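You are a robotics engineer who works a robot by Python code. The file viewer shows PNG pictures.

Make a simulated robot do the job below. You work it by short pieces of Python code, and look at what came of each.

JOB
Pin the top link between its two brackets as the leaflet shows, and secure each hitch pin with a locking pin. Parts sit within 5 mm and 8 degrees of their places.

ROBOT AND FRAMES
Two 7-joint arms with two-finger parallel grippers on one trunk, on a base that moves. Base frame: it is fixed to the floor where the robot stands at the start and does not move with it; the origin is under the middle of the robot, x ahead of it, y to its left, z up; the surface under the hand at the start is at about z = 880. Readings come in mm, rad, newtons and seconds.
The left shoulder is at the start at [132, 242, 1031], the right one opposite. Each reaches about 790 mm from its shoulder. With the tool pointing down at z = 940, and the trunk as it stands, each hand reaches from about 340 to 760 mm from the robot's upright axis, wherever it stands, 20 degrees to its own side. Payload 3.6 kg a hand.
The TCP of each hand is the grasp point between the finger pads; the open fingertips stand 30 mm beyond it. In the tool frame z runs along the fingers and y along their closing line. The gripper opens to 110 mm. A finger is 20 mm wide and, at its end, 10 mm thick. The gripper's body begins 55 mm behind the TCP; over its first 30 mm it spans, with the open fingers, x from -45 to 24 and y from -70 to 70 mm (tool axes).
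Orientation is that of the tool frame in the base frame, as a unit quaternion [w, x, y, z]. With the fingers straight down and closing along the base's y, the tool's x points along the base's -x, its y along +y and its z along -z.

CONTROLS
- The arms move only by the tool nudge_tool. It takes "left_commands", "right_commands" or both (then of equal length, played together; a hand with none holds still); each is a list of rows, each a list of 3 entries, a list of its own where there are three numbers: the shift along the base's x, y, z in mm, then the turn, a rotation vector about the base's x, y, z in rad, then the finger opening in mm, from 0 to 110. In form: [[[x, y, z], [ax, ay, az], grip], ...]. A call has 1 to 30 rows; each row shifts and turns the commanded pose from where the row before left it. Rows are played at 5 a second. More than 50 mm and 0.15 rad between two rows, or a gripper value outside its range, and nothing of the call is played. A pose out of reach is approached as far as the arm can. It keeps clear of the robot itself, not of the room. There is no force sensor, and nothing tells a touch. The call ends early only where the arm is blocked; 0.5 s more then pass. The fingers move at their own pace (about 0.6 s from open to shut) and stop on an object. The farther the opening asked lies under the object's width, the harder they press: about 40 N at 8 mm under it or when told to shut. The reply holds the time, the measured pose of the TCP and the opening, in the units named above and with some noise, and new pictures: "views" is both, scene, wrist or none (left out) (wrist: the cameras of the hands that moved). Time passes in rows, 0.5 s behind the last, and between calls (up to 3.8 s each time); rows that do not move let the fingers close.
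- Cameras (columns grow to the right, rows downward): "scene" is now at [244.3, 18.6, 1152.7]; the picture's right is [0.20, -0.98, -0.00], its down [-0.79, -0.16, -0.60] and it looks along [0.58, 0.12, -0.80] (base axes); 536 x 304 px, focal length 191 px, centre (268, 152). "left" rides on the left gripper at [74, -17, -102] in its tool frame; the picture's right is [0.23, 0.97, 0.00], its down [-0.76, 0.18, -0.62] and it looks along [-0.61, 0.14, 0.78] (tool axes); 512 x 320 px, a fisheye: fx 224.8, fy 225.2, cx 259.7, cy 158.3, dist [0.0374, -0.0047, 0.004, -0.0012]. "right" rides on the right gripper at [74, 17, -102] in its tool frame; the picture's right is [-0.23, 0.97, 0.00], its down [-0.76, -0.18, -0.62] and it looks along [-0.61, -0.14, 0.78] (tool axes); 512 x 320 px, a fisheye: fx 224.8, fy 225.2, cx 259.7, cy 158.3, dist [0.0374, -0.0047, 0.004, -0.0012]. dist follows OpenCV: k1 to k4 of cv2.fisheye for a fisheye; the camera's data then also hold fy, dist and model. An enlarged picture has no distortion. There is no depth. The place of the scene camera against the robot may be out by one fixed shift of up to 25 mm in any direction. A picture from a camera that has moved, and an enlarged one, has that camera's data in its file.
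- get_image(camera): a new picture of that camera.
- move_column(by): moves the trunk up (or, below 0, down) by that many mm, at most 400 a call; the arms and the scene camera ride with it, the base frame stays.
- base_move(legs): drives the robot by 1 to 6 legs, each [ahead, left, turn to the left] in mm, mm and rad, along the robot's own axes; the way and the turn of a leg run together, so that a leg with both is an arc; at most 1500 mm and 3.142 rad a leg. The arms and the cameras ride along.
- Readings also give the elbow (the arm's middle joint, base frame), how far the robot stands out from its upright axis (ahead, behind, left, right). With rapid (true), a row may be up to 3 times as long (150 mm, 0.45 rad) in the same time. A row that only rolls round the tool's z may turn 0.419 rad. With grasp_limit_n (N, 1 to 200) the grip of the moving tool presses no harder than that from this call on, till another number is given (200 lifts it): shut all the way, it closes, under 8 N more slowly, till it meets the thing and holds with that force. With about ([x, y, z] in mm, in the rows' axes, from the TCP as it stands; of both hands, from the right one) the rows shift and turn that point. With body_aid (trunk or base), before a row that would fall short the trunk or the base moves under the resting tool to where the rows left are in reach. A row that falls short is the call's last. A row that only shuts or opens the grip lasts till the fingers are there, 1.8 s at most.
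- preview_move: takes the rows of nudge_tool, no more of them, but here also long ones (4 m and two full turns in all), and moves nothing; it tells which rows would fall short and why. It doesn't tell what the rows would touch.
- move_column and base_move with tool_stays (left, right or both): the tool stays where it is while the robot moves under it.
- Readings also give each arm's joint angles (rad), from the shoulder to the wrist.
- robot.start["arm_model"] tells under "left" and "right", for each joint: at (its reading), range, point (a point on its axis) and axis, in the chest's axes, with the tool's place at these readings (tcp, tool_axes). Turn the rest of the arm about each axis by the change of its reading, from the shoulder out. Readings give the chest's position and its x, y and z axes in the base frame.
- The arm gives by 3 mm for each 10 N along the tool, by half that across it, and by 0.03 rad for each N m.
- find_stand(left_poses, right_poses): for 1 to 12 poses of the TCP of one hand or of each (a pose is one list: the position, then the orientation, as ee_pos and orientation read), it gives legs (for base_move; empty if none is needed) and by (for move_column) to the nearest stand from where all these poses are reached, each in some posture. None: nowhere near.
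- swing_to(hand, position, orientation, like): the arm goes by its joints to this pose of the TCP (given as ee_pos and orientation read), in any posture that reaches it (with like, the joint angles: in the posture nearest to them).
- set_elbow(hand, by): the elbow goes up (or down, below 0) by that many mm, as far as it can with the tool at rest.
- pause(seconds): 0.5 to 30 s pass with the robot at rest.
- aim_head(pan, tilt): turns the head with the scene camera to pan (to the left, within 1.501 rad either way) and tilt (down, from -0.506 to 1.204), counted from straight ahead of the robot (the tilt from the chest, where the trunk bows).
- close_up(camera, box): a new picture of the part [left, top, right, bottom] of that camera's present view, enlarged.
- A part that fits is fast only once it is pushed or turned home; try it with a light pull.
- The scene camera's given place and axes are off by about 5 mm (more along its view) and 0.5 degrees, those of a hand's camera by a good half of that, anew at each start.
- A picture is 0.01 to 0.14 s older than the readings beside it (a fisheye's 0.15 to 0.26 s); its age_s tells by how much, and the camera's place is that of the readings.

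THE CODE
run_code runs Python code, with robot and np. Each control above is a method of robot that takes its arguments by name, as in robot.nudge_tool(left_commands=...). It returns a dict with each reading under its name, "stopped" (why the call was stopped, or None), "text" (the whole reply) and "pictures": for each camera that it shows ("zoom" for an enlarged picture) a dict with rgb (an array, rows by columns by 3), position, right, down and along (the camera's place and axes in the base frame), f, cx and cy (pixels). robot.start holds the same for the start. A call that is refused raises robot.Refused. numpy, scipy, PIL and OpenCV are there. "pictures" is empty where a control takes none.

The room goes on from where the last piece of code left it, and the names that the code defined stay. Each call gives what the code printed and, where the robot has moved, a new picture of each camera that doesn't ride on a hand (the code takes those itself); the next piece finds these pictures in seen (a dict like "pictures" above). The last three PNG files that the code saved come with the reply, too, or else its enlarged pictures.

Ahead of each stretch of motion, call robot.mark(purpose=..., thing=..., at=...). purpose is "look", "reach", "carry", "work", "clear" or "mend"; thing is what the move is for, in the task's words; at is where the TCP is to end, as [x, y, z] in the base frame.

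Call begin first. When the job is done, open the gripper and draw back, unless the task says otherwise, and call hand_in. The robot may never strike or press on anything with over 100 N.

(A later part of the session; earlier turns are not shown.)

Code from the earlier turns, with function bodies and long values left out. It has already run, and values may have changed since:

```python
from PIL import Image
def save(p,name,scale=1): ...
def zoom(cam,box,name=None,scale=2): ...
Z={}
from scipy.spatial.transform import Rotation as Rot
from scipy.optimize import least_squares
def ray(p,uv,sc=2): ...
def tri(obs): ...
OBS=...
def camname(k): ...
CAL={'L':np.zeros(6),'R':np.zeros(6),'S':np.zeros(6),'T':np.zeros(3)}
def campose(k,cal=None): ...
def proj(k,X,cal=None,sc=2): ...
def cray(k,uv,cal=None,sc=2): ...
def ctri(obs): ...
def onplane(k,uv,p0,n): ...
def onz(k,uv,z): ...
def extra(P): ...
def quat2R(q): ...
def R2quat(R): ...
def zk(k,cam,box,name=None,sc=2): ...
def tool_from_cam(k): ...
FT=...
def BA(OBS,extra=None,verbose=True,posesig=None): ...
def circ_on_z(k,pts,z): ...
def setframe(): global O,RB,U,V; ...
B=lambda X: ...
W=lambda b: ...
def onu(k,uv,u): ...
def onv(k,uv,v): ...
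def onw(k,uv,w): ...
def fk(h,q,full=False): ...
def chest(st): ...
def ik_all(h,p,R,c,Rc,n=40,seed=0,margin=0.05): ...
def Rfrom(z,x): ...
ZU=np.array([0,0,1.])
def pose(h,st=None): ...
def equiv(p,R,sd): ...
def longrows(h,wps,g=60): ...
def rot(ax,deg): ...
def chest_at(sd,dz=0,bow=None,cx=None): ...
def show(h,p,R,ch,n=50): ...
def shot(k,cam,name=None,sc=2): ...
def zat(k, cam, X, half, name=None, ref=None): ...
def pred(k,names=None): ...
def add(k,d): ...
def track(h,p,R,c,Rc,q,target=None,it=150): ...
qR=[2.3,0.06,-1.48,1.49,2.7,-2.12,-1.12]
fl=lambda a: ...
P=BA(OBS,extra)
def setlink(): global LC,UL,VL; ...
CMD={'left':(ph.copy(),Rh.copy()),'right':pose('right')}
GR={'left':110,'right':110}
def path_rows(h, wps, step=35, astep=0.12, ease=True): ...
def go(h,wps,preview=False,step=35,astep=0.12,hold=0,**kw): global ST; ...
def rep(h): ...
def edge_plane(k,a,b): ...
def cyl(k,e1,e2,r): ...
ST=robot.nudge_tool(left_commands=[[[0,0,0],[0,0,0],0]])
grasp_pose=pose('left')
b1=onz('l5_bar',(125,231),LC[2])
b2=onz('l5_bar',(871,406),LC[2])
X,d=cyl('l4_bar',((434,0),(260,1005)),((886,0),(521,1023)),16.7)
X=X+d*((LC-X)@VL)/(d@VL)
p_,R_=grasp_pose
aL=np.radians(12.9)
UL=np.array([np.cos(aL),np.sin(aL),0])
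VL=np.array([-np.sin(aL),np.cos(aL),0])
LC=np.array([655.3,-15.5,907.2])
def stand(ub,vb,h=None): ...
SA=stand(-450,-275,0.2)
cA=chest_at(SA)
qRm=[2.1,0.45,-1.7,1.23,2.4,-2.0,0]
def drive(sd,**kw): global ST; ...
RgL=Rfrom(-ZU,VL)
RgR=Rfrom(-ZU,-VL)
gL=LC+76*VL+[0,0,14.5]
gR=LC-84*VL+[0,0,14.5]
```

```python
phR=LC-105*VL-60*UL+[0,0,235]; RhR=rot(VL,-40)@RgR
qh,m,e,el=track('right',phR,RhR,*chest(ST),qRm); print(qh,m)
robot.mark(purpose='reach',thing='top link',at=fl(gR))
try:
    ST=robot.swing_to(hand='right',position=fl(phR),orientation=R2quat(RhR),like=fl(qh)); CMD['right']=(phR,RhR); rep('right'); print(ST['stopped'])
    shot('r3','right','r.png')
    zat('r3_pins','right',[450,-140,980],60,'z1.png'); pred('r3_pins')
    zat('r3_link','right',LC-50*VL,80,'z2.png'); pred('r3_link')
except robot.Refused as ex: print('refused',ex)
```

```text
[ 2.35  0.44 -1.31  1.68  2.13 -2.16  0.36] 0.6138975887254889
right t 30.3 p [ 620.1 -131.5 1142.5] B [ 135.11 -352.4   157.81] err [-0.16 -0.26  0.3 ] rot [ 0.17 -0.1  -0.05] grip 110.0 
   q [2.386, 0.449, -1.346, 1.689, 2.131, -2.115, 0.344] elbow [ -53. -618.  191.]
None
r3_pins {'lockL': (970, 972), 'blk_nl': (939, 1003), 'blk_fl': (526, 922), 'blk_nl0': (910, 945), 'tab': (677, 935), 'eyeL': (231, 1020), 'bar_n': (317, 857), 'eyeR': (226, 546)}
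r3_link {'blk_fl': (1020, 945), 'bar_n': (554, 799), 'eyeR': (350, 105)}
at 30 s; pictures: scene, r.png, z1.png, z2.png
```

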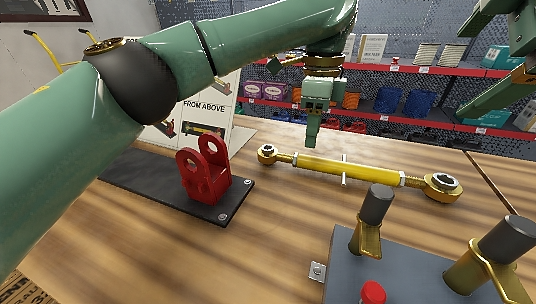

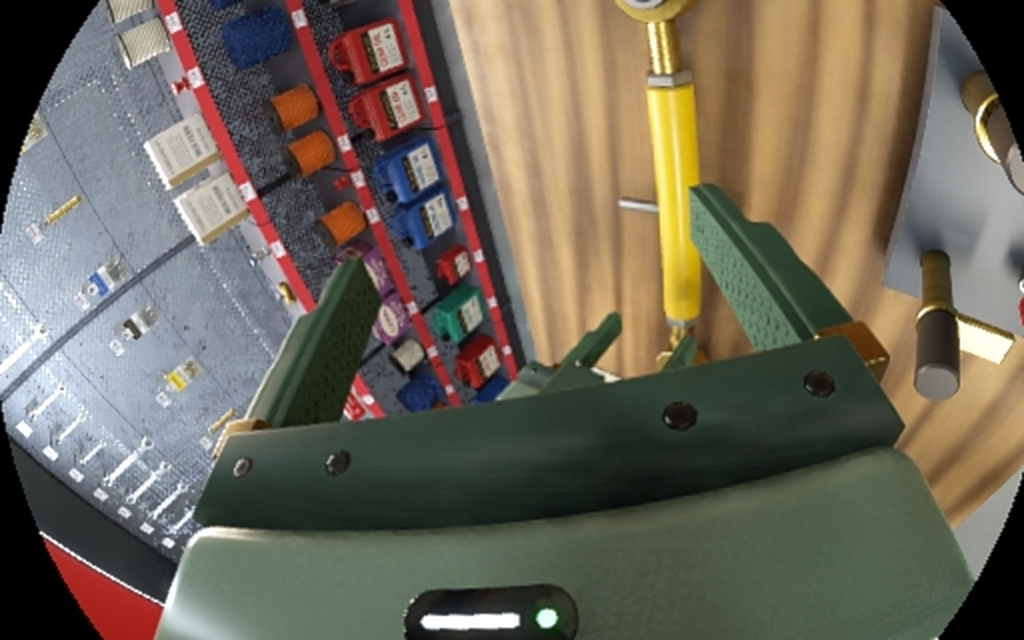

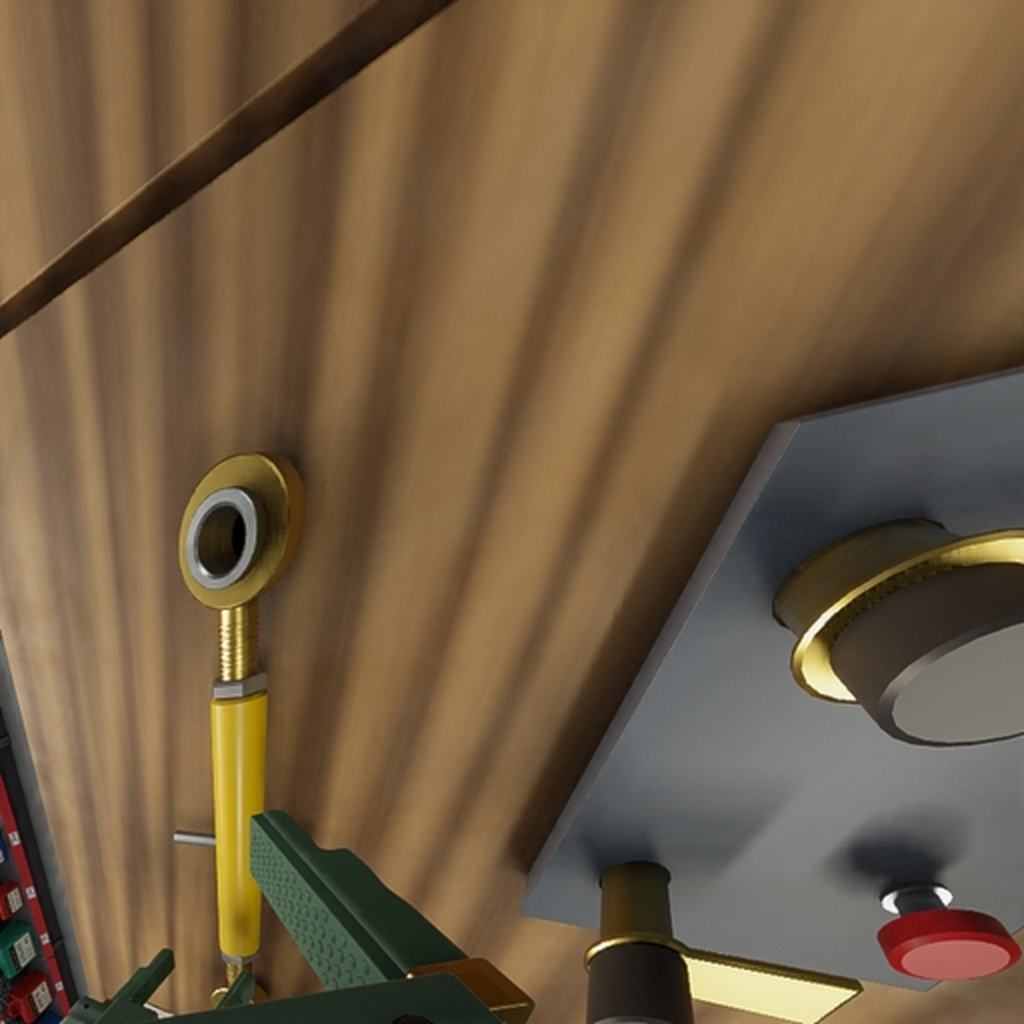

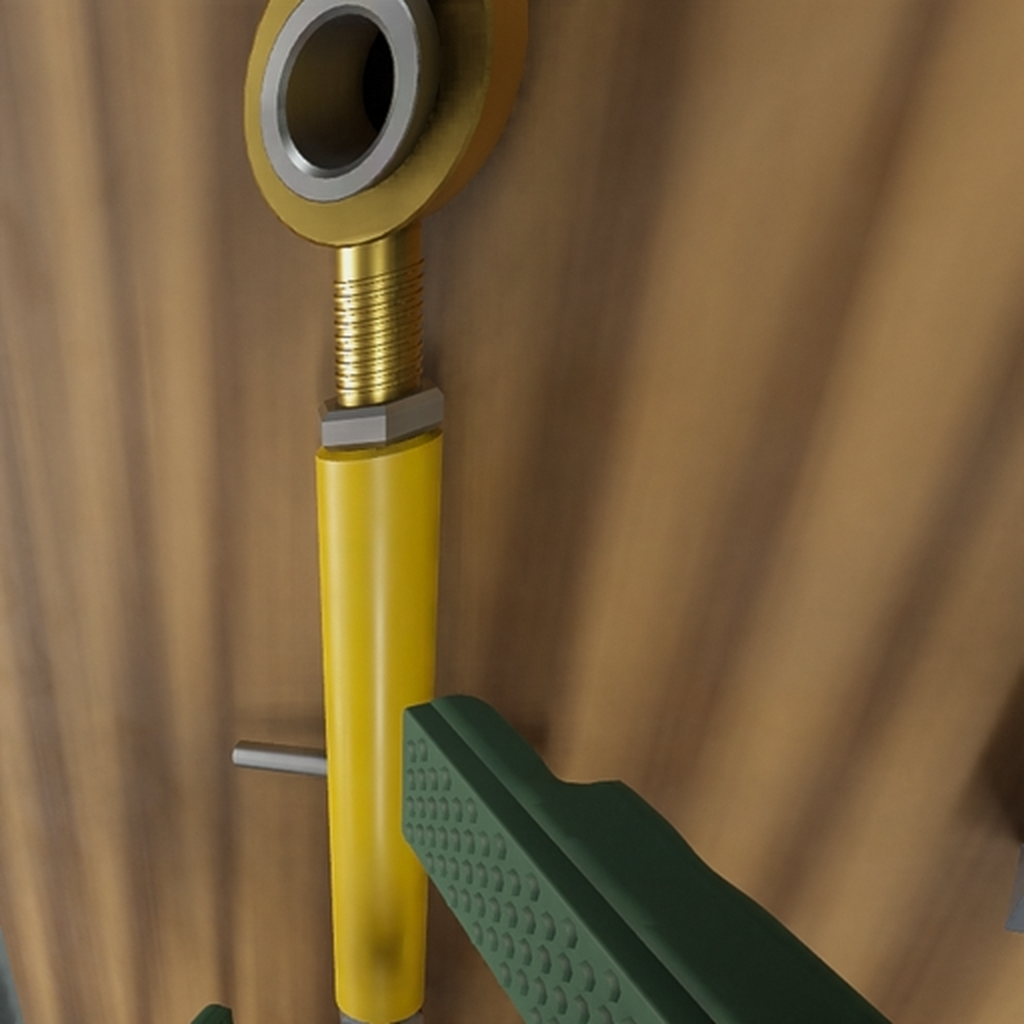

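```python
zk('r3_pinL','right',[432,120,500,205],'z1.png'); Z['r3_pinL']['tool']=pose('right'); pred('r3_pinL')
zat('l6_blk','left',P['tab']+[10,-20,20],45,'z2.png'); pred('l6_blk')
zat('l6_link','left',LC+90*VL,75,'z3.png'); pred('l6_link')
```

```text
r3_pinL {'boltA': (5, 908), 'pinL': (492, 785), 'blk_fl': (119, 379), 'tab': (572, 418)}
l6_blk {'lockL': (160, 808), 'blk_nl': (120, 461), 'blk_fl': (884, 639), 'blk_nl0': (352, 398), 'tab': (651, 430)}
l6_link {'bar_n': (112, 986)}
at 30 s; pictures: z1.png, z2.png, z3.png
```

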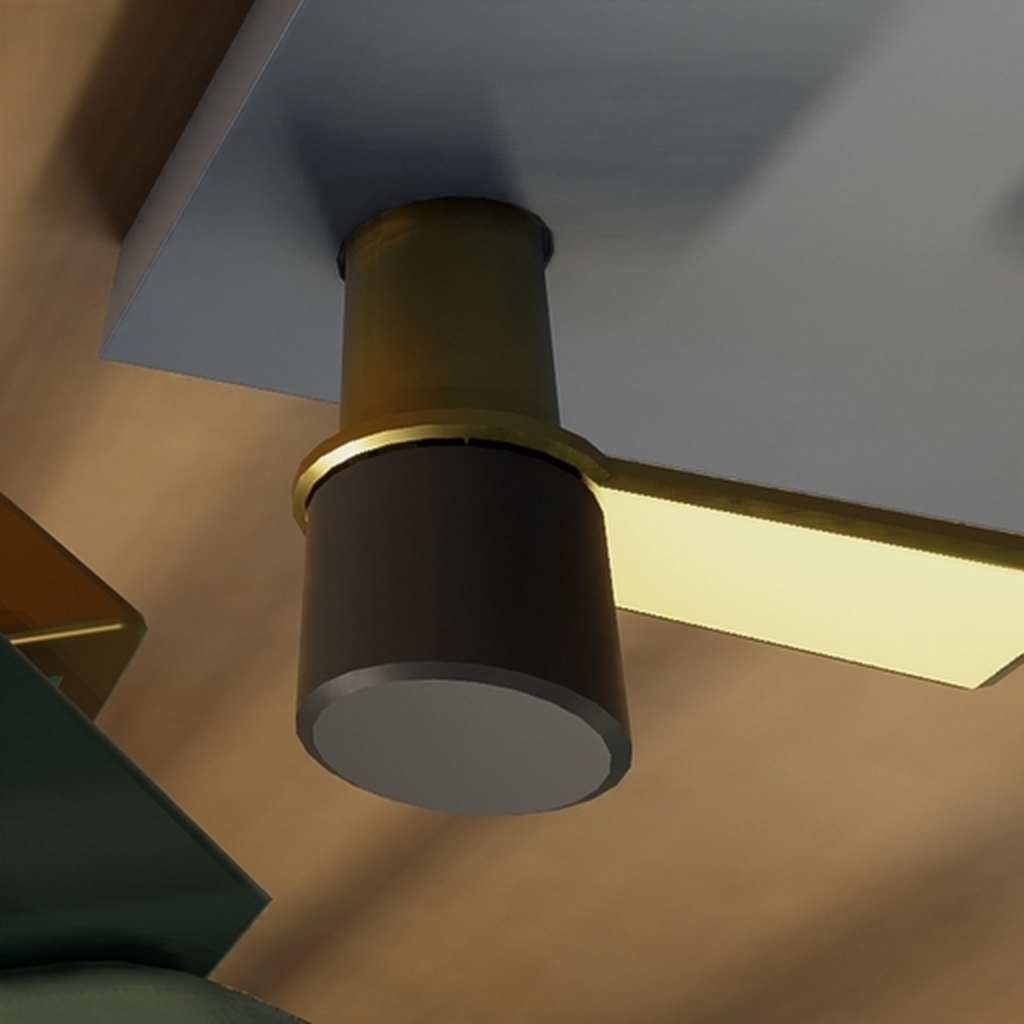

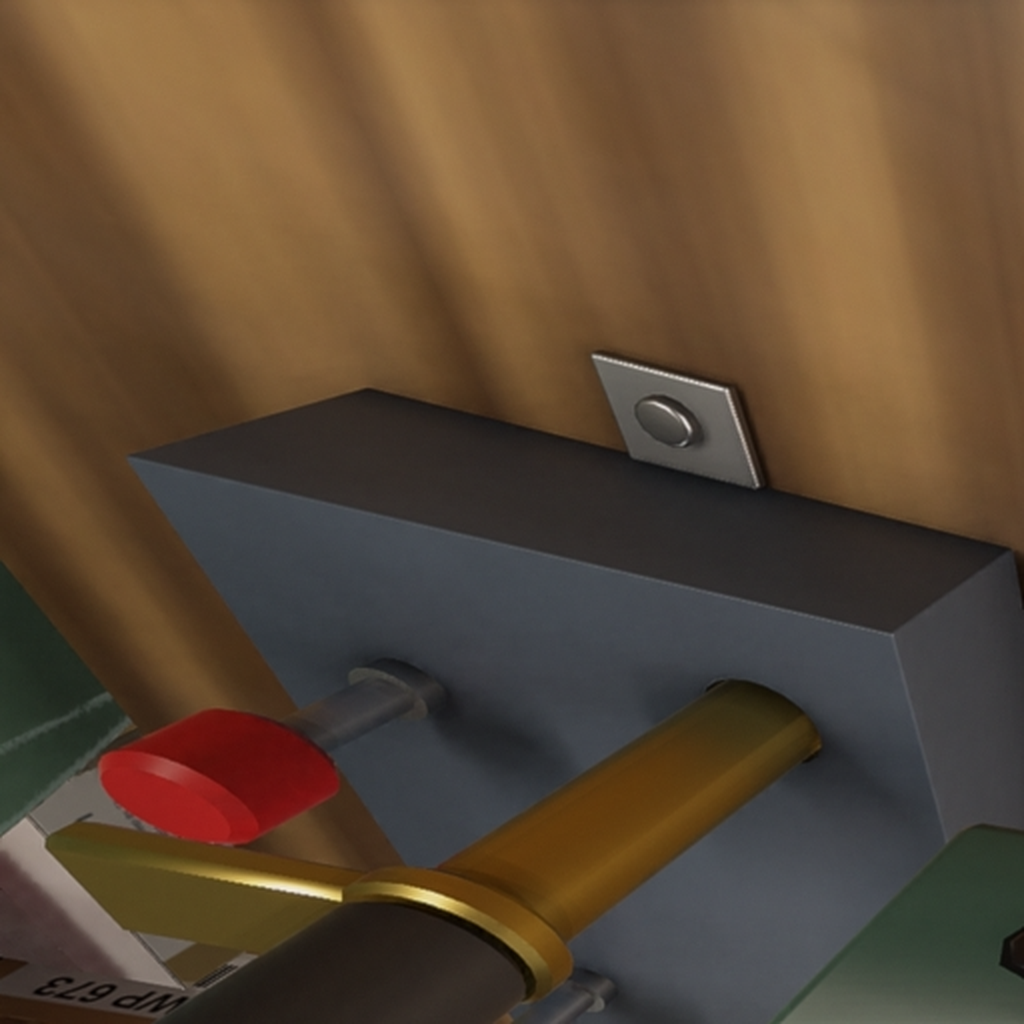

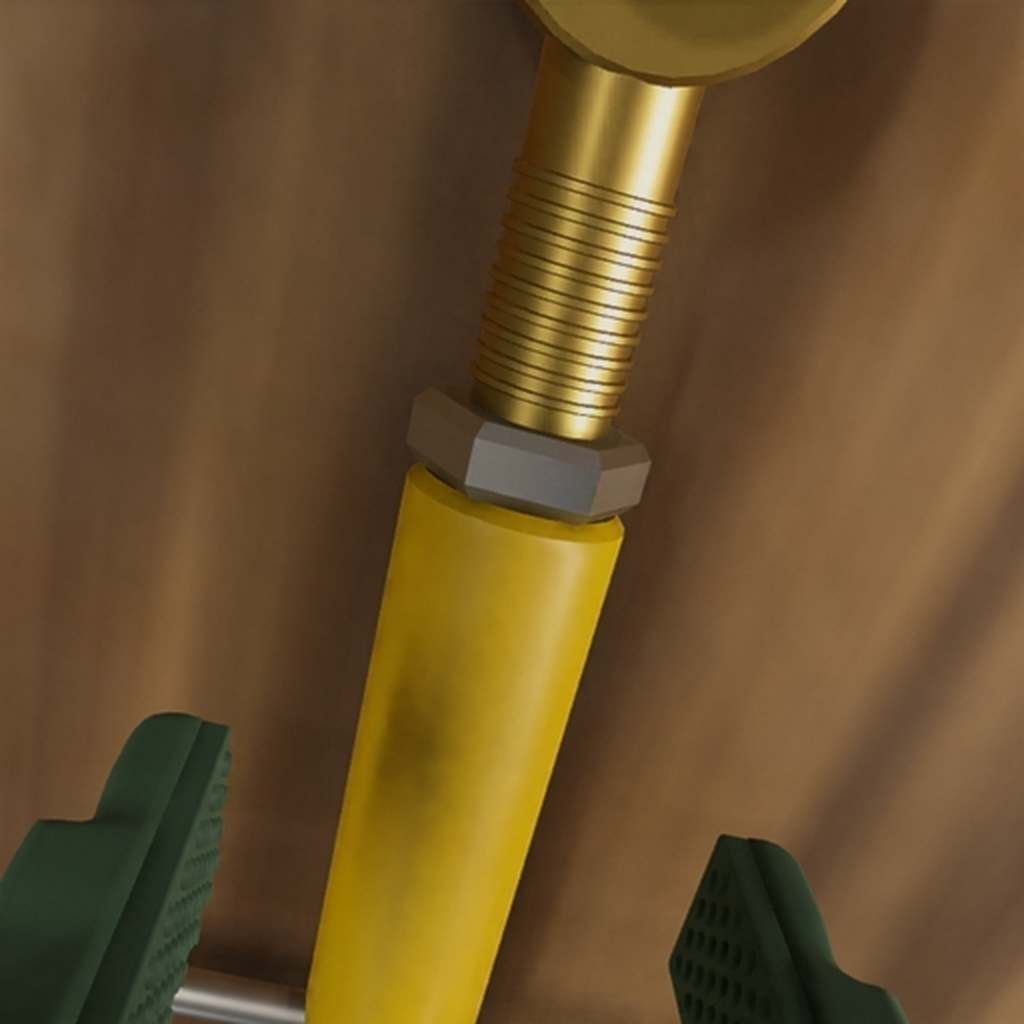

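```python
VW={}
def view(k): return k.split('_')[0]
def base_pose(k):
    p=Z[k]; Rm=np.stack([p['right'],p['down'],p['along']],1); U_,_,Vt=np.linalg.svd(Rm); return np.array(p['position'],float),U_@Vt
def campose(k,cal=None):
    useV=cal is None; cal=cal or CAL
    o,Rm=base_pose(k); c=cal[camname(k)]+(VW.get(view(k),np.zeros(6)) if useV else 0)
    o=o+Rm@c[:3]
    if k[0]=='s': o=o+Rot.from_euler('z',Z[k].get('heading',0)).apply(cal['T'])
    return o,Rm@Rot.from_rotvec(c[3:]).as_matrix()
def BA(OBS,extra=None,verbose=True,show=None):
    names=list(OBS); X0=np.array([ctri(OBS[n])[0] for n in names])
    ob=[(i,k,uv) for i,n in enumerate(names) for k,uv in OBS[n]]; nO=len(ob)
    al=[(k,uv) for _,k,uv in ob]+[(k,uv) for k,_,uv in FT]
    views=sorted(set(view(k) for _,k,_ in ob)); nv=len(views)
    dirs=np.array([campose(k)[1].T@cray(k,uv)[1] for k,uv in al])
    o0=np.array([base_pose(k)[0] for k,_ in al]); R0=np.array([base_pose(k)[1] for k,_ in al])
    ci=np.array(['LRS'.index(camname(k)) for k,_ in al]); vi=np.array([views.index(view(k)) for _,k,_ in ob]); pi=np.array([i for i,_,_ in ob])
    RH=np.array([Rot.from_euler('z',Z[k].get('heading',0)).as_matrix()*(k[0]=='s') for k,_ in al])
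    ftp=np.array([Z[k]['tool'][0] for k,_,_ in FT]); ftR=np.array([Z[k]['tool'][1] for k,_,_ in FT]); fts=np.array([[s[0],s[1],1] for _,s,_ in FT])
    sig=np.array([2.5,2.5,2.5,.0045,.0045,.0045]*2+[3,3,6,.007,.007,.007]+[14]*3+[0.4,1,1.]+[.6,.6,.6,.0015,.0015,.0015]*nv); N=len(sig)
    def res(x,det=False):
        C=x[:18].reshape(3,6)[ci].copy(); C[:nO]+=x[24:N].reshape(nv,6)[vi]; X=x[N:].reshape(-1,3)
        Xa=np.concatenate([X[pi],ftp+np.einsum('nij,nj->ni',ftR,fts*(np.array([10,55.5,30])+x[21:24]))])
        o=o0+np.einsum('nij,nj->ni',R0,C[:,:3])+RH@x[18:21]; Rm=R0@Rot.from_rotvec(C[:,3:]).as_matrix()
        e=np.cross(dirs,np.einsum('ni,nij->nj',Xa-o,Rm))
        if det: return np.linalg.norm(e,axis=1)
        return np.concatenate([x[:N]/sig,e.ravel()/0.35,np.array(extra(dict(zip(names,X))))])
    x0=np.concatenate([CAL['L'],CAL['R'],CAL['S'],CAL['T'],CAL['F']]+[VW.get(v,np.zeros(6)) for v in views]+[X0.ravel()])
    s=least_squares(res,x0,loss='soft_l1',f_scale=2.5,x_scale=np.concatenate([sig,np.ones(X0.size)])); x=s.x
    CAL.update(L=x[0:6].copy(),R=x[6:12].copy(),S=x[12:18].copy(),T=x[18:21].copy(),F=x[21:24].copy())
    for i,v in enumerate(views): VW[v]=x[24+6*i:30+6*i].copy()
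    X=x[N:].reshape(-1,3); E=res(x,True)
    if verbose:
        for k in 'LRS': print(k,CAL[k][:3],np.degrees(CAL[k][3:]))
        print('T',CAL['T'],'F',CAL['F'],E[nO:])
        for v in views: print('  view',v,VW[v][:3],np.degrees(VW[v][3:]))
        for i,n in enumerate(names):
            if show is None or n in show or E[:nO][pi==i].max()>0.8: print(n,X[i],E[:nO][pi==i])
    return dict(zip(names,X))
add('r3_pinL',{'pinL':(462,746),'blk_fl':(100,358)}); add('r3_pins',{'lockL':(950,957),'blk_nl':(926,991)})
add('l6_blk',{'lockL':(168,805),'blk_nl':(129,457),'blk_fl':(894,633),'blk_nl0':(366,388),'tab':(662,421)})
P=BA(OBS,extra); setframe()
for k,e1,e2 in (('l6_link',((405,480),(306,1020)),((624,535),(481,1020))),('r3_link',((316,460),(335,995)),((442,435),(423,1005)))):
    for r_ in (16.7,17):
        X,d=cyl(k,e1,e2,r_); X=X+d*((LC-X)@VL)/(d@VL); print(k,X,np.degrees(np.arctan(-d[0]/d[1])),d)
print(onz('r3_link',(341,88),929))
```

```text
L [ 0.04  3.95 -0.52] [ 0.08 -0.08 -0.04]
R [-1.78 -0.06  1.53] [-0.16 -0.13  0.46]
S [-3.65 -2.08 14.09] [ 0.32 -0.55  0.23]
T [-2.83  8.77 -3.86] F [-0.07  0.77 -0.87] [0.22 0.1  0.14 0.11 0.09 0.18 0.24 0.21]
  view l0 [0.12 0.73 0.2 ] [-0.06  0.04 -0.05]
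  view l1 [-0.98  0.29  0.34] [-0.02 -0.06 -0.  ]
  view l2 [ 0.47 -0.27 -0.56] [ 0.08 -0.04  0.04]
  view l6 [0.1  0.03 0.59] [-0.01  0.05 -0.01]
  view r0 [ 0.04 -0.83  0.22] [ 0.01 -0.05 -0.03]
  view r3 [ 0.47  0.73 -0.84] [-0.02  0.08  0.06]
  view s1 [-0.19  0.   -0.05] [-0.04 -0.02 -0.01]
  view s2 [ 0.06 -0.08  0.16] [ 0.05 -0.01  0.02]
boltA [423.77 134.69 894.4 ] [0.03 0.19 0.17]
boltB [518.52 150.98 894.31] [0.1  0.31 0.51 0.15]
boltC [342.43 604.83 894.53] [0.23 0.3 ]
red_nr [433.97 165.46 892.29] [0.1  0.21 0.14 0.1 ]
red_nl [423.72 224.22 892.26] [0.32 0.29 0.06]
red_hole_n [428.46 194.71 980.49] [0.14 0.21 0.08 0.15]
red_hole_f [484.88 204.44 980.41] [0.22 0.13 0.18 0.19]
green_hole_n [366.91 551.14 979.95] [0.11 0.14]
green_hole_f [423.24 560.55 979.99] [0.22 0.24]
green_nr [372.46 521.34 892.2 ] [0.23 0.28]
pinL [ 466.59  -73.09 1029.82] [0.57 0.5  0.28 0.34 0.33 0.2 ]
pinR [ 485.55 -181.28 1029.92] [0.02 0.25 0.18 0.06 0.36]
lockL [404.8  -94.09 959.76] [0.59 0.38 0.12 0.12 0.51 0.47]
lockR [ 420.11 -182.58  959.93] [0.34 0.2  0.29 0.4  0.21]
blk_nl [373.92 -58.98 920.3 ] [0.28 0.4  0.14 0.3  0.3 ]
blk_nr [ 404.38 -235.91  920.22] [0.29 0.39 0.51 0.02 0.34]
blk_fl [491.74 -38.67 920.25] [0.56 0.29 0.33 0.19 0.69 0.14 0.12]
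blk_nl0 [373.9  -59.25 881.56] [0.53 0.1  0.19 0.28]
tab [430.52 -36.72 886.69] [0.13 0.17 0.43 0.04 0.18 0.31]
eyeL [618.57 160.44 924.9 ] [0.43 0.11 0.1  0.24]
bar_n [604.88 -27.15 902.07] [0.56 0.13 0.53 0.27 0.61]
eyeR [ 695.82 -191.65  924.62] [0.31 0.22 0.16]
O [428.46 194.71 980.49] angle 9.80910856975821
l6_link [655.59 -15.43 905.58] 13.248339246240182 [-0.23  0.97  0.01]
l6_link [655.89 -15.37 902.07] 13.248339246240182 [-0.23  0.97  0.01]
r3_link [654.99 -15.57 907.93] 12.97156157236706 [ 0.22 -0.97 -0.01]
r3_link [657.37 -15.03 902.45] 12.97156157236706 [ 0.22 -0.97 -0.01]
[ 693.62 -193.08  929.  ]
at 30 s; pictures: none, as the robot has not moved
```

```python
X,d=cyl('l4_bar',((434,0),(260,1005)),((886,0),(521,1023)),17); X=X+d*((LC-X)@VL)/(d@VL); p_,R_=grasp_pose; print('first grasp',X,R_.T@(X-p_))
aL=np.radians(13.05); UL=np.array([np.cos(aL),np.sin(aL),0]); VL=np.array([-np.sin(aL),np.cos(aL),0]); LC=np.array([656.8,-15.3,902.3])
RgL=Rfrom(-ZU,VL); RgR=Rfrom(-ZU,-VL)
gL=LC+76*VL+[0,0,13]; gR=LC-84*VL+[0,0,13]
robot.mark(purpose='reach',thing='top link',at=fl(gR))
go('right',[(gR-8*VL-15*UL+[0,0,145],rot(VL,-12)@RgR,80),(gR+[0,0,80],RgR,58)],step=30)
shot('r4','right','r.png')
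zat('r4_link','right',LC-95*VL,75,'z1.png')
zat('r4_blk','right',P['pinR']+[0,20,-70],60,'z2.png'); pred('r4_blk')
```

```text
first grasp [656.38 -15.25 902.35] [18.25  0.14 19.15]
right t 32.4 p [675.1 -97.3 994.2] B [ 193.29 -329.76   13.71] err [-0.67 -0.17 -1.1 ] rot [-0.34  0.12  0.02] grip 57.5 
   q [2.15, 0.133, -1.494, 0.932, 2.552, -2.293, 0.066] elbow [ -12. -519.  132.]
r4_blk {'blk_nl0': (569, 1011)}
at 32 s; pictures: scene, r.png, z1.png, z2.png
```

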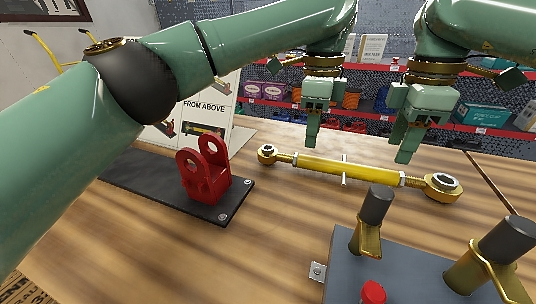

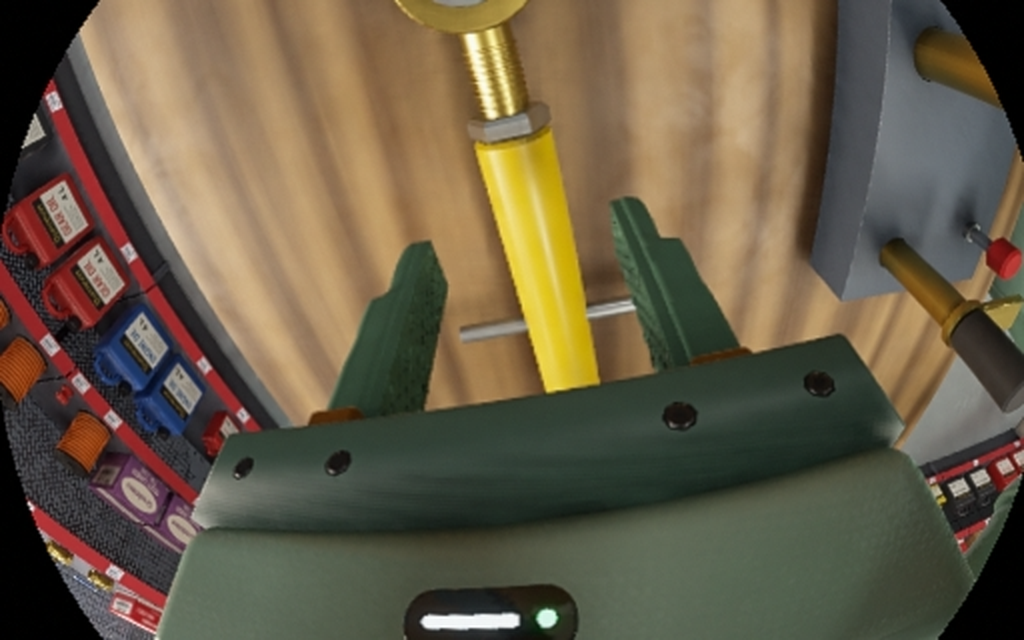

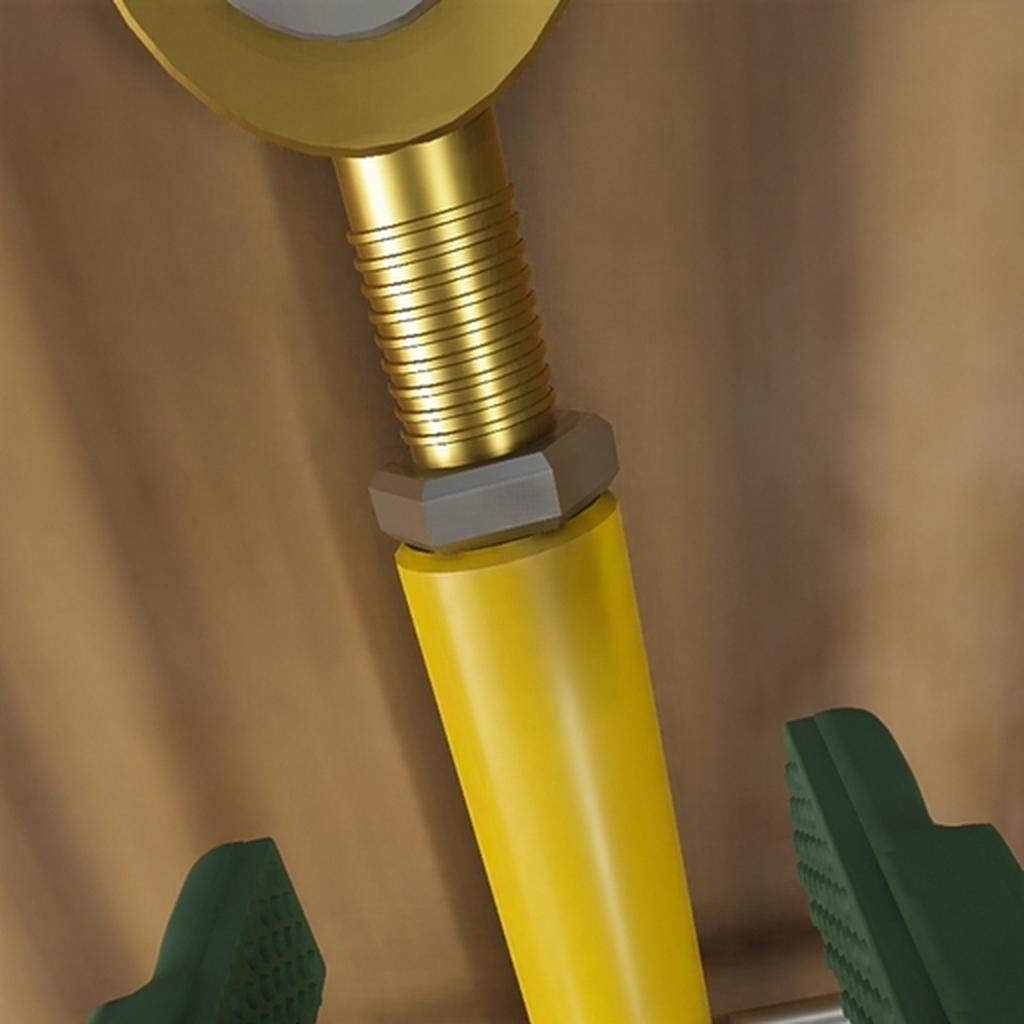

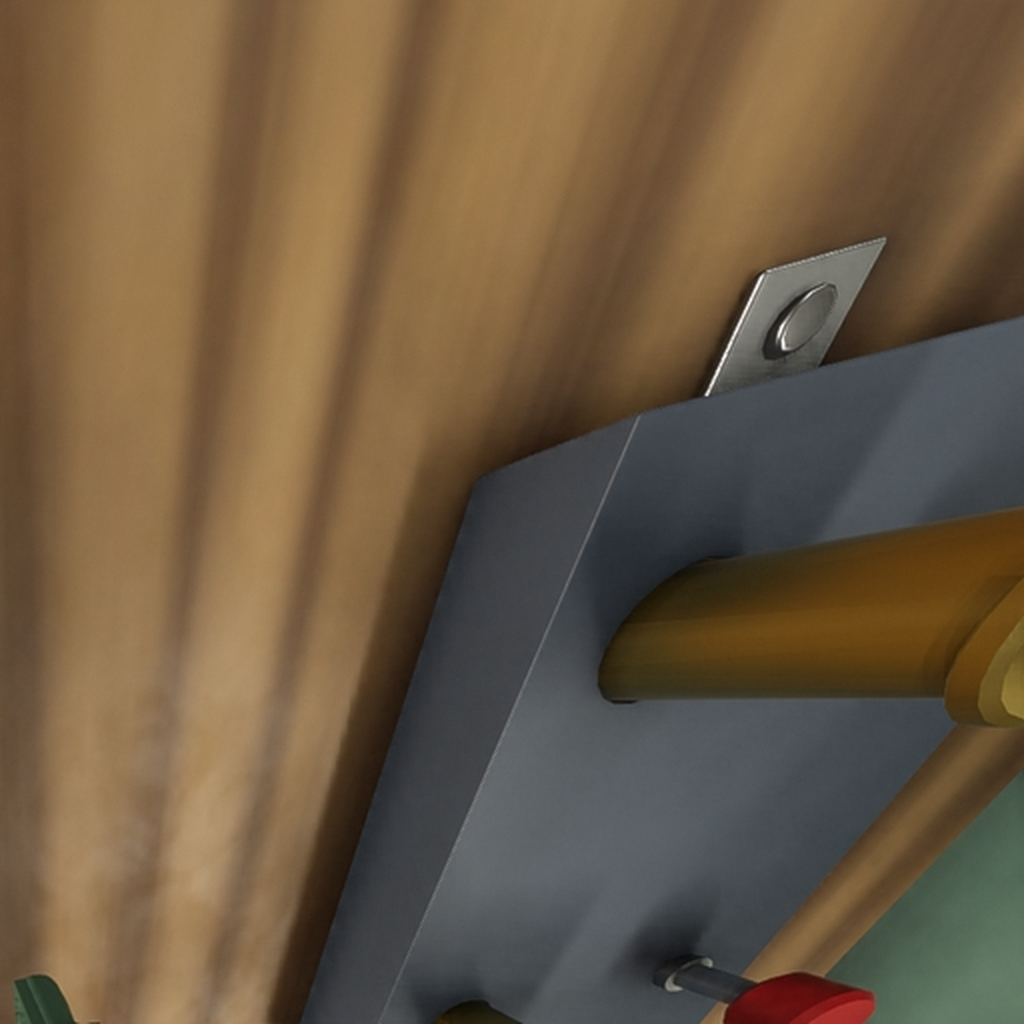

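```python
X,d=cyl('r4_link',((396,560),(529,1020)),((619,500),(709,1020)),17); X=X+d*((gR-X)@VL)/(d@VL); print(X,gR,(X-gR)@UL,np.degrees(np.arctan(-d[0]/d[1])),d)
def go2(wl,wr,preview=False,step=30,astep=0.1,hold=0,**kw):
    global ST
    rl=[];rr=[]; cur={h:(CMD[h][0],CMD[h][1],GR[h]) for h in CMD}
    for a_,b_ in zip(wl,wr):
        n=1; seg={}
        for h,w in (('left',a_),('right',b_)):
            p,R,g=cur[h]; d=np.array(w[0])-p; rv=Rot.from_matrix(w[1]@R.T).as_rotvec(); st=w[3] if len(w)>3 else step
            n=max(n,int(np.ceil(max(np.linalg.norm(d)/st,np.linalg.norm(rv)/astep)-1e-6))); seg[h]=(d,rv,g,w[2]); cur[h]=(np.array(w[0],float),w[1],w[2])
        for h,L in (('left',rl),('right',rr)):
            d,rv,g,g2=seg[h]; L+=[[fl(d/n),fl(rv/n),float(g+(g2-g)*(j+1)/n)] for j in range(n)]
    rl+=[[[0,0,0],[0,0,0],float(cur['left'][2])]]*hold; rr+=[[[0,0,0],[0,0,0],float(cur['right'][2])]]*hold
    if preview: print(len(rl),robot.preview_move(left_commands=rl,right_commands=rr)['text']); return
    for i in range(0,len(rl),30):
        ST=robot.nudge_tool(left_commands=rl[i:i+30],right_commands=rr[i:i+30],**kw)
        if ST['stopped'] or 'short' in ST['text']:
            print('STOPPED',ST['stopped'],ST['text'])
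            for h in CMD: CMD[h]=pose(h); GR[h]=cur[h][2]
            return False
    for h in CMD: CMD[h]=cur[h][:2]; GR[h]=cur[h][2]; rep(h)
    return True
def both(C,Rk,g=0,step=None):
    # hand poses for the link's centre at C, turned by Rk from how it lies on the table
    ex=() if step is None else (step,)
    return (C+Rk@(gL-LC),Rk@RgL,g)+ex,(C+Rk@(gR-LC),Rk@RgR,g)+ex
robot.mark(purpose='reach',thing='top link',at=fl(gL))
ST=robot.set_elbow(hand='left',by=25); rep('left')
I=np.eye(3)
seq=[both(LC,I,58),both(LC+[0,0,40],I),both(LC+[0,0,100],rot(VL,-20)),both(LC+[0,0,170],rot(VL,-50)),both(LC+[0,0,240],rot(VL,-90))]
go2([s[0] for s in seq],[s[1] for s in seq],preview=True,step=45,astep=0.14)
```

```text
[675.24 -97.25 903.11] [675.77 -97.13 915.3 ] -0.5417808198034423 12.540930669094465 [ 0.22 -0.98  0.02]
left t 33.2 p [638.5  61.1 996.9] B [ 184.21 -167.44   16.41] err [-0.1  1.9  0.1] rot [0. 0. 0.] grip 57.5 
   q [2.251, 0.213, -1.691, 1.026, 2.632, -2.129, 0.007] elbow [-38.  11. 156.]
15 every row is in reach
at 33 s; pictures: scene
```

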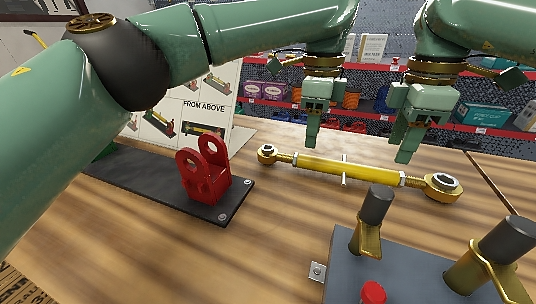

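```python
CMD['left']=pose('left'); CMD['right']=pose('right')
seq=[both(LC+[0,0,22],I,56,25),both(LC,I,56,9)]
go2([s[0] for s in seq],[s[1] for s in seq])
zat('s8_hand','scene',LC+[0,0,20],65,'z2.png')
zat('l7_link','left',LC+95*VL,75,'z1.png')
zat('r5_link','right',LC-100*VL,75,'z3.png')
```

```text
left t 34.7 p [639.7  57.3 914.4] B [ 184.74 -171.39  -66.09] err [ 0.06 -1.44 -0.9 ] rot [ 0.09 -0.07  0.02] grip 55.6 
   q [2.1, 0.26, -1.679, 1.157, 2.412, -1.955, -0.016] elbow [-27.  27. 113.]
right t 34.7 p [675.4 -98.  915.5] B [ 193.46 -330.51  -64.99] err [-0.37 -0.87  0.2 ] rot [ 0.2  -0.3   0.02] grip 56.6 
   q [1.99, 0.195, -1.475, 1.084, 2.33, -2.121, 0.026] elbow [  -1. -539.   81.]
at 35 s; pictures: scene, z2.png, z1.png, z3.png
```

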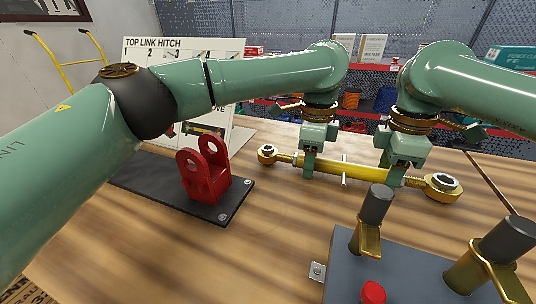

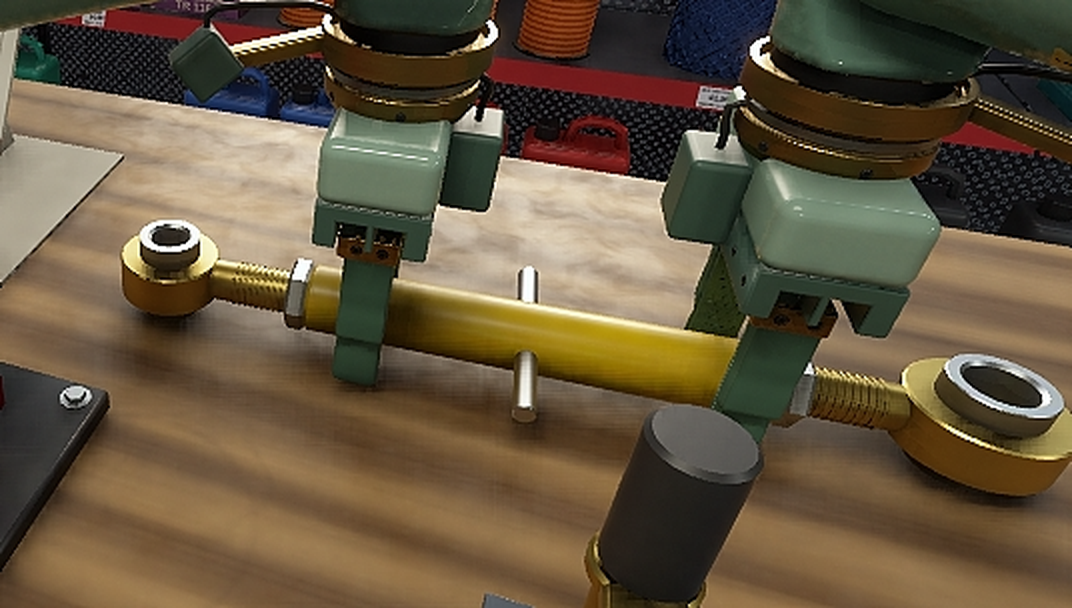

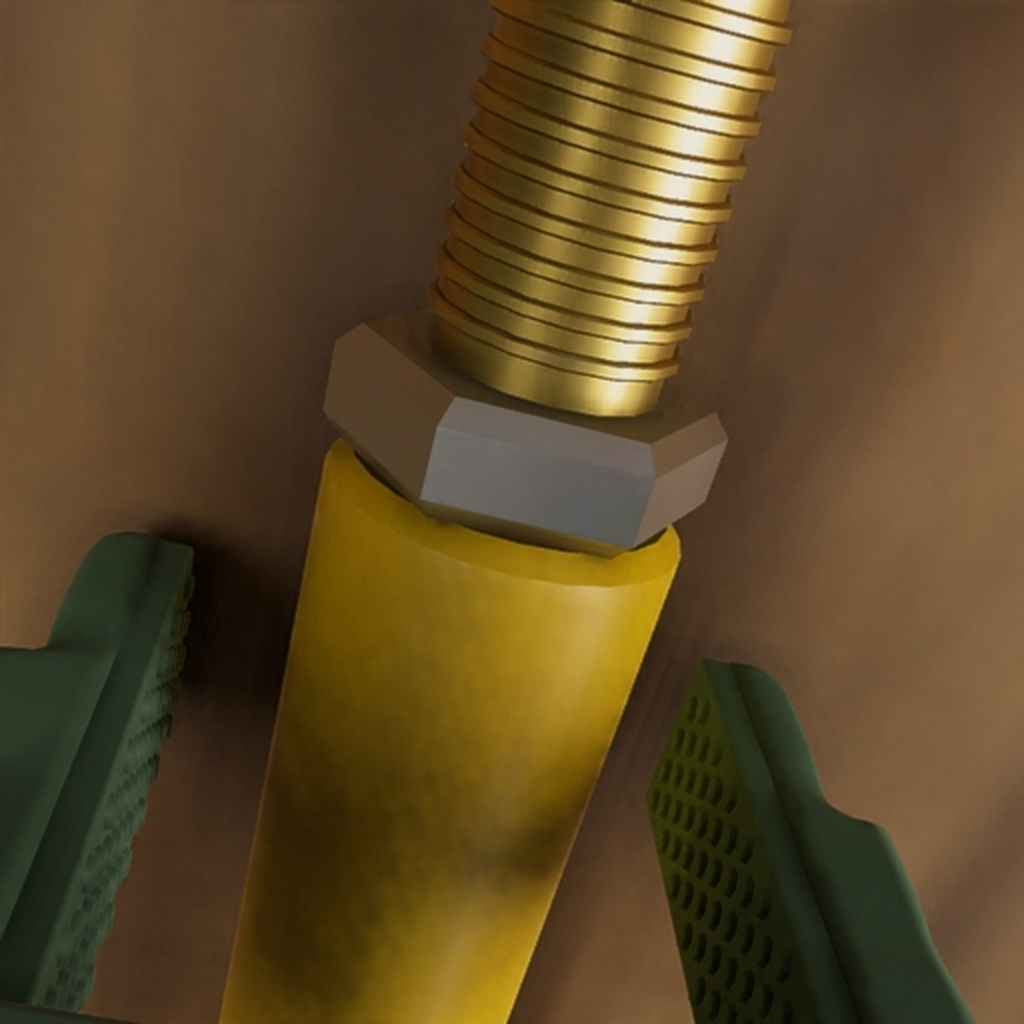

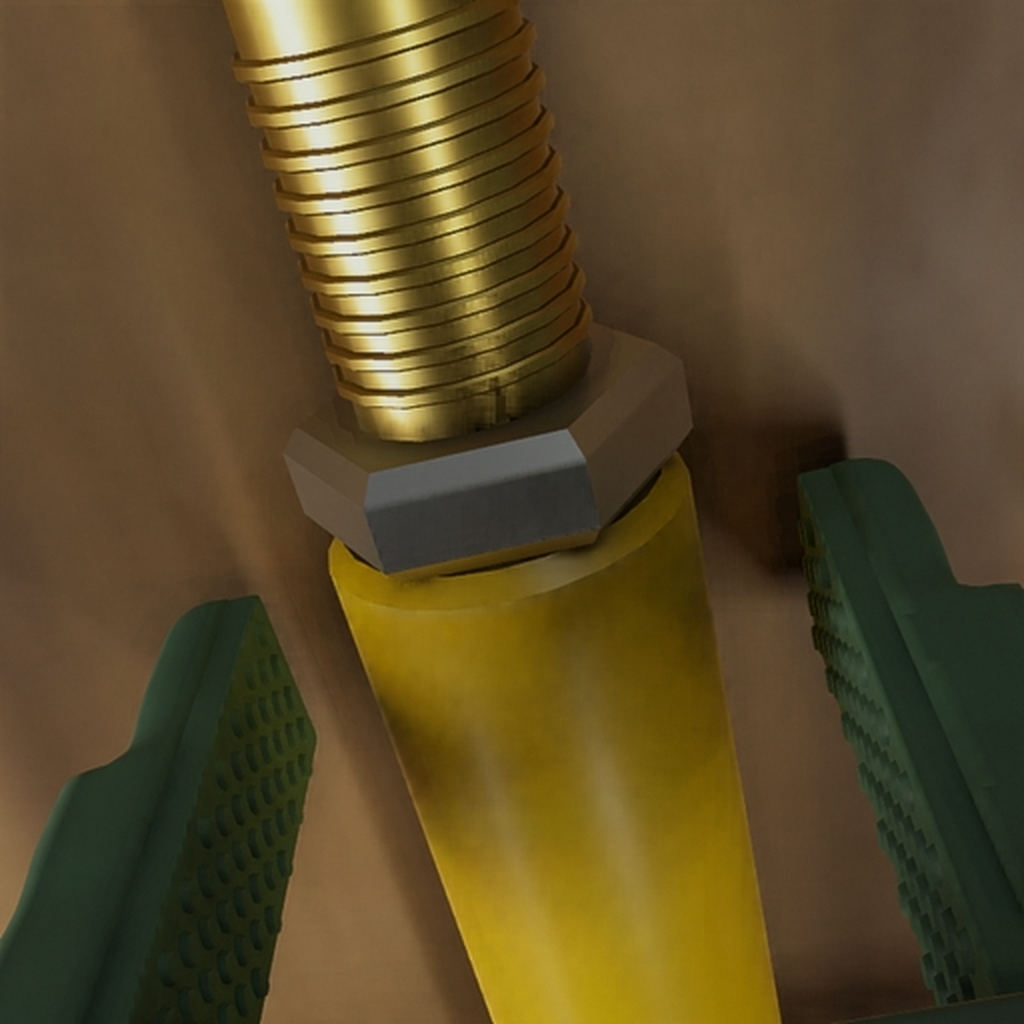

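```python
for h,k,e1,e2 in (('left','l7_link',((325,460),(220,1020)),((681,555),(508,1020))),('right','r5_link',((330,570),(492,1020)),((691,480),(779,1020)))):
    p_,R_=pose(h); X,d=cyl(k,e1,e2,17); X=X+d*((p_-X)@VL)/(d@VL); print(h,X,R_.T@(X-p_),R_.T@d)
ST=robot.nudge_tool(left_commands=[[[0,0,0],[0,0,0],0]],right_commands=[[[0,0,0],[0,0,0],0]],grasp_limit_n=80); GR.update(left=0,right=0); rep('left'); rep('right')
GP={h:pose(h) for h in CMD}
BXL=[200,45,350,195]; BXR=[185,45,335,195]
def hz(k,cam,box,name=None):
    zk(k,cam,box,name); Z[k]['tool']=pose(cam)
hz('l8_link','left',BXL); hz('r6_link','right',BXR)
robot.mark(purpose='carry',thing='top link',at=fl(W([20,257,-12])))
seq=[both(LC+[0,0,20],I,0,5)]
go2([s[0] for s in seq],[s[1] for s in seq])
hz('l9_link','left',BXL); hz('r7_link','right',BXR)
def mosaic(keys,name,n=2):
    ims=[Z[k]['rgb'] for k in keys]; Image.fromarray(np.concatenate([np.concatenate(ims[i:i+n],1) for i in range(0,len(ims),n)],0).astype(np.uint8)).save(name)
mosaic(['l8_link','r6_link','l9_link','r7_link'],'z1.png')
zat('s9_hand','scene',LC+[0,0,20],65,'z2.png')
```

```text
left [639.03  57.14 901.79] [-0.02 -0.71 12.61] [1. 0. 0.]
right [675.46 -97.99 902.99] [ 0.03  0.02 12.51] [ 1.    0.01 -0.01]
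left t 35.7 p [639.6  57.9 915.3] B [ 184.75 -170.79  -65.19] err [-0.04 -0.84  0.  ] rot [ 0.11 -0.23  0.19] grip 32.4 
   q [2.1, 0.262, -1.681, 1.159, 2.412, -1.955, -0.014] elbow [-27.  27. 113.]
right t 35.7 p [675.6 -97.8 915.5] B [ 193.69 -330.34  -64.99] err [-0.17 -0.67  0.2 ] rot [ 0.09 -0.07  0.19] grip 32.4 
   q [1.99, 0.195, -1.473, 1.079, 2.334, -2.124, 0.021] elbow [  -1. -539.   82.]
left t 37.0 p [640.   58.3 933.5] B [ 185.21 -170.46  -46.99] err [ 0.36 -0.44 -1.8 ] rot [0.39 0.13 0.27] grip 32.4 
   q [2.136, 0.25, -1.679, 1.134, 2.461, -2.002, 0.0] elbow [-29.  21. 120.]
right t 37.0 p [677.8 -97.  933.4] B [ 196.   -329.93  -47.09] err [ 2.03  0.13 -1.9 ] rot [0.39 0.13 0.19] grip 32.4 
   q [2.025, 0.188, -1.471, 1.059, 2.381, -2.157, 0.031] elbow [  -0. -537.   94.]
at 37 s; pictures: scene, z1.png, z2.png
```

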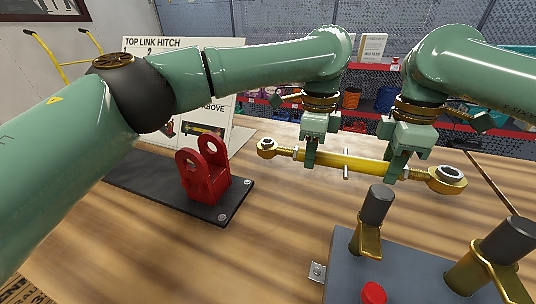

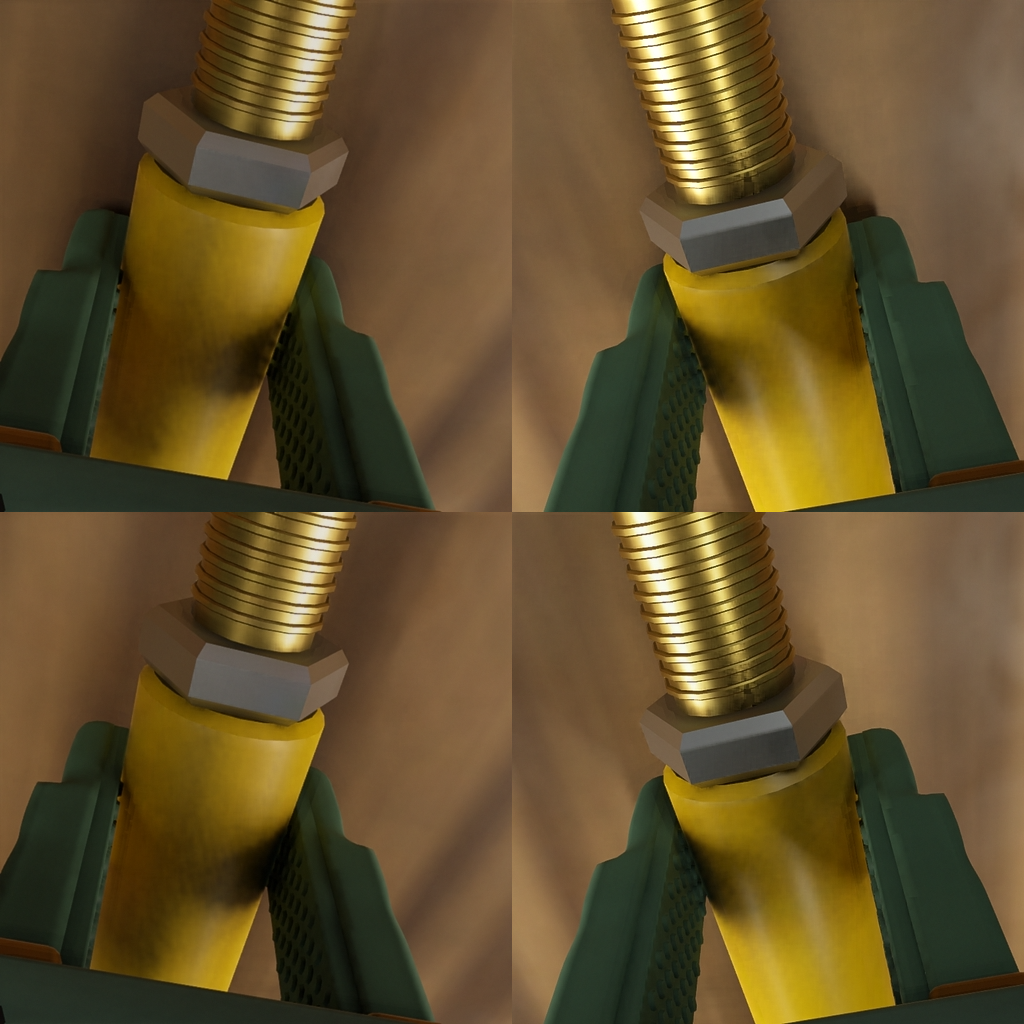

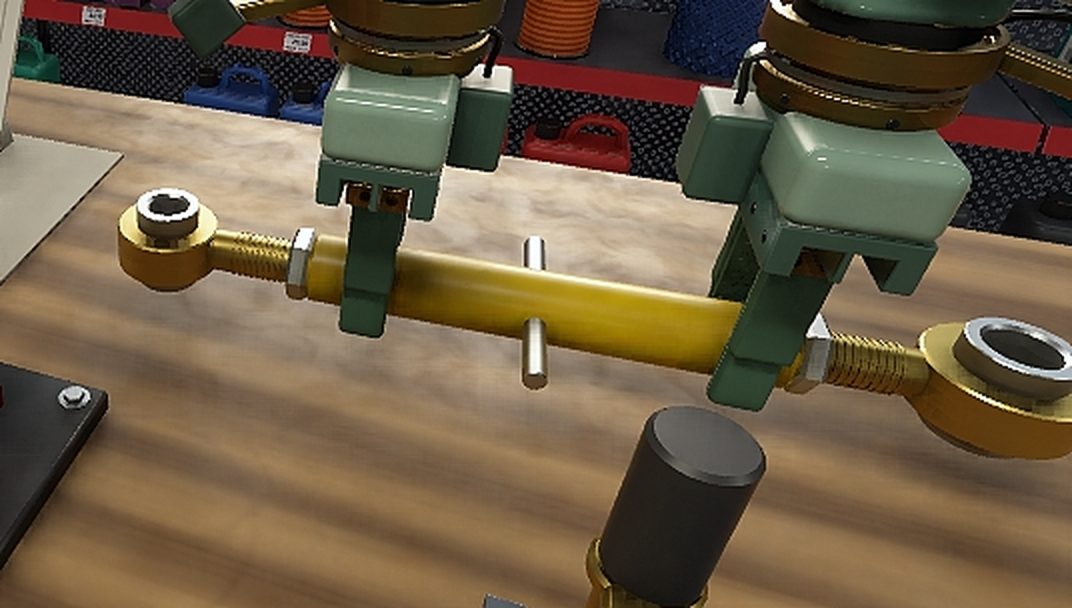

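```python
seq=[both(LC+[0,0,45],I),both(LC+[0,0,105],rot(VL,-20)),both(LC+[0,0,175],rot(VL,-50)),both(LC+[0,0,225],rot(VL,-78)),both(LC+[0,0,238],rot(VL,-90))]
go2([s[0] for s in seq],[s[1] for s in seq],step=20,astep=0.09)
hz('l10_link','left',BXL); hz('r8_link','right',BXR)
mosaic(['l8_link','r6_link','l10_link','r8_link'],'z1.png')
```

```text
left t 41.6 p [ 627.3   54.4 1140. ] B [ 172.03 -172.14  159.51] err [ 0.33 -1.4  -0.3 ] rot [-0.18  0.04  0.1 ] grip 32.4 
   q [2.389, 0.503, -1.742, 2.054, 0.997, -1.834, 0.707] elbow [-80.  99. 189.]
right t 41.6 p [ 665.6  -99.7 1141. ] B [ 183.52 -330.51  160.51] err [2.5  0.37 0.7 ] rot [-0.01  0.11  0.28] grip 32.4 
   q [2.101, 0.485, -1.433, 2.025, 0.874, -1.868, 0.468] elbow [ -29. -629.  117.]
at 42 s; pictures: scene, z1.png
```

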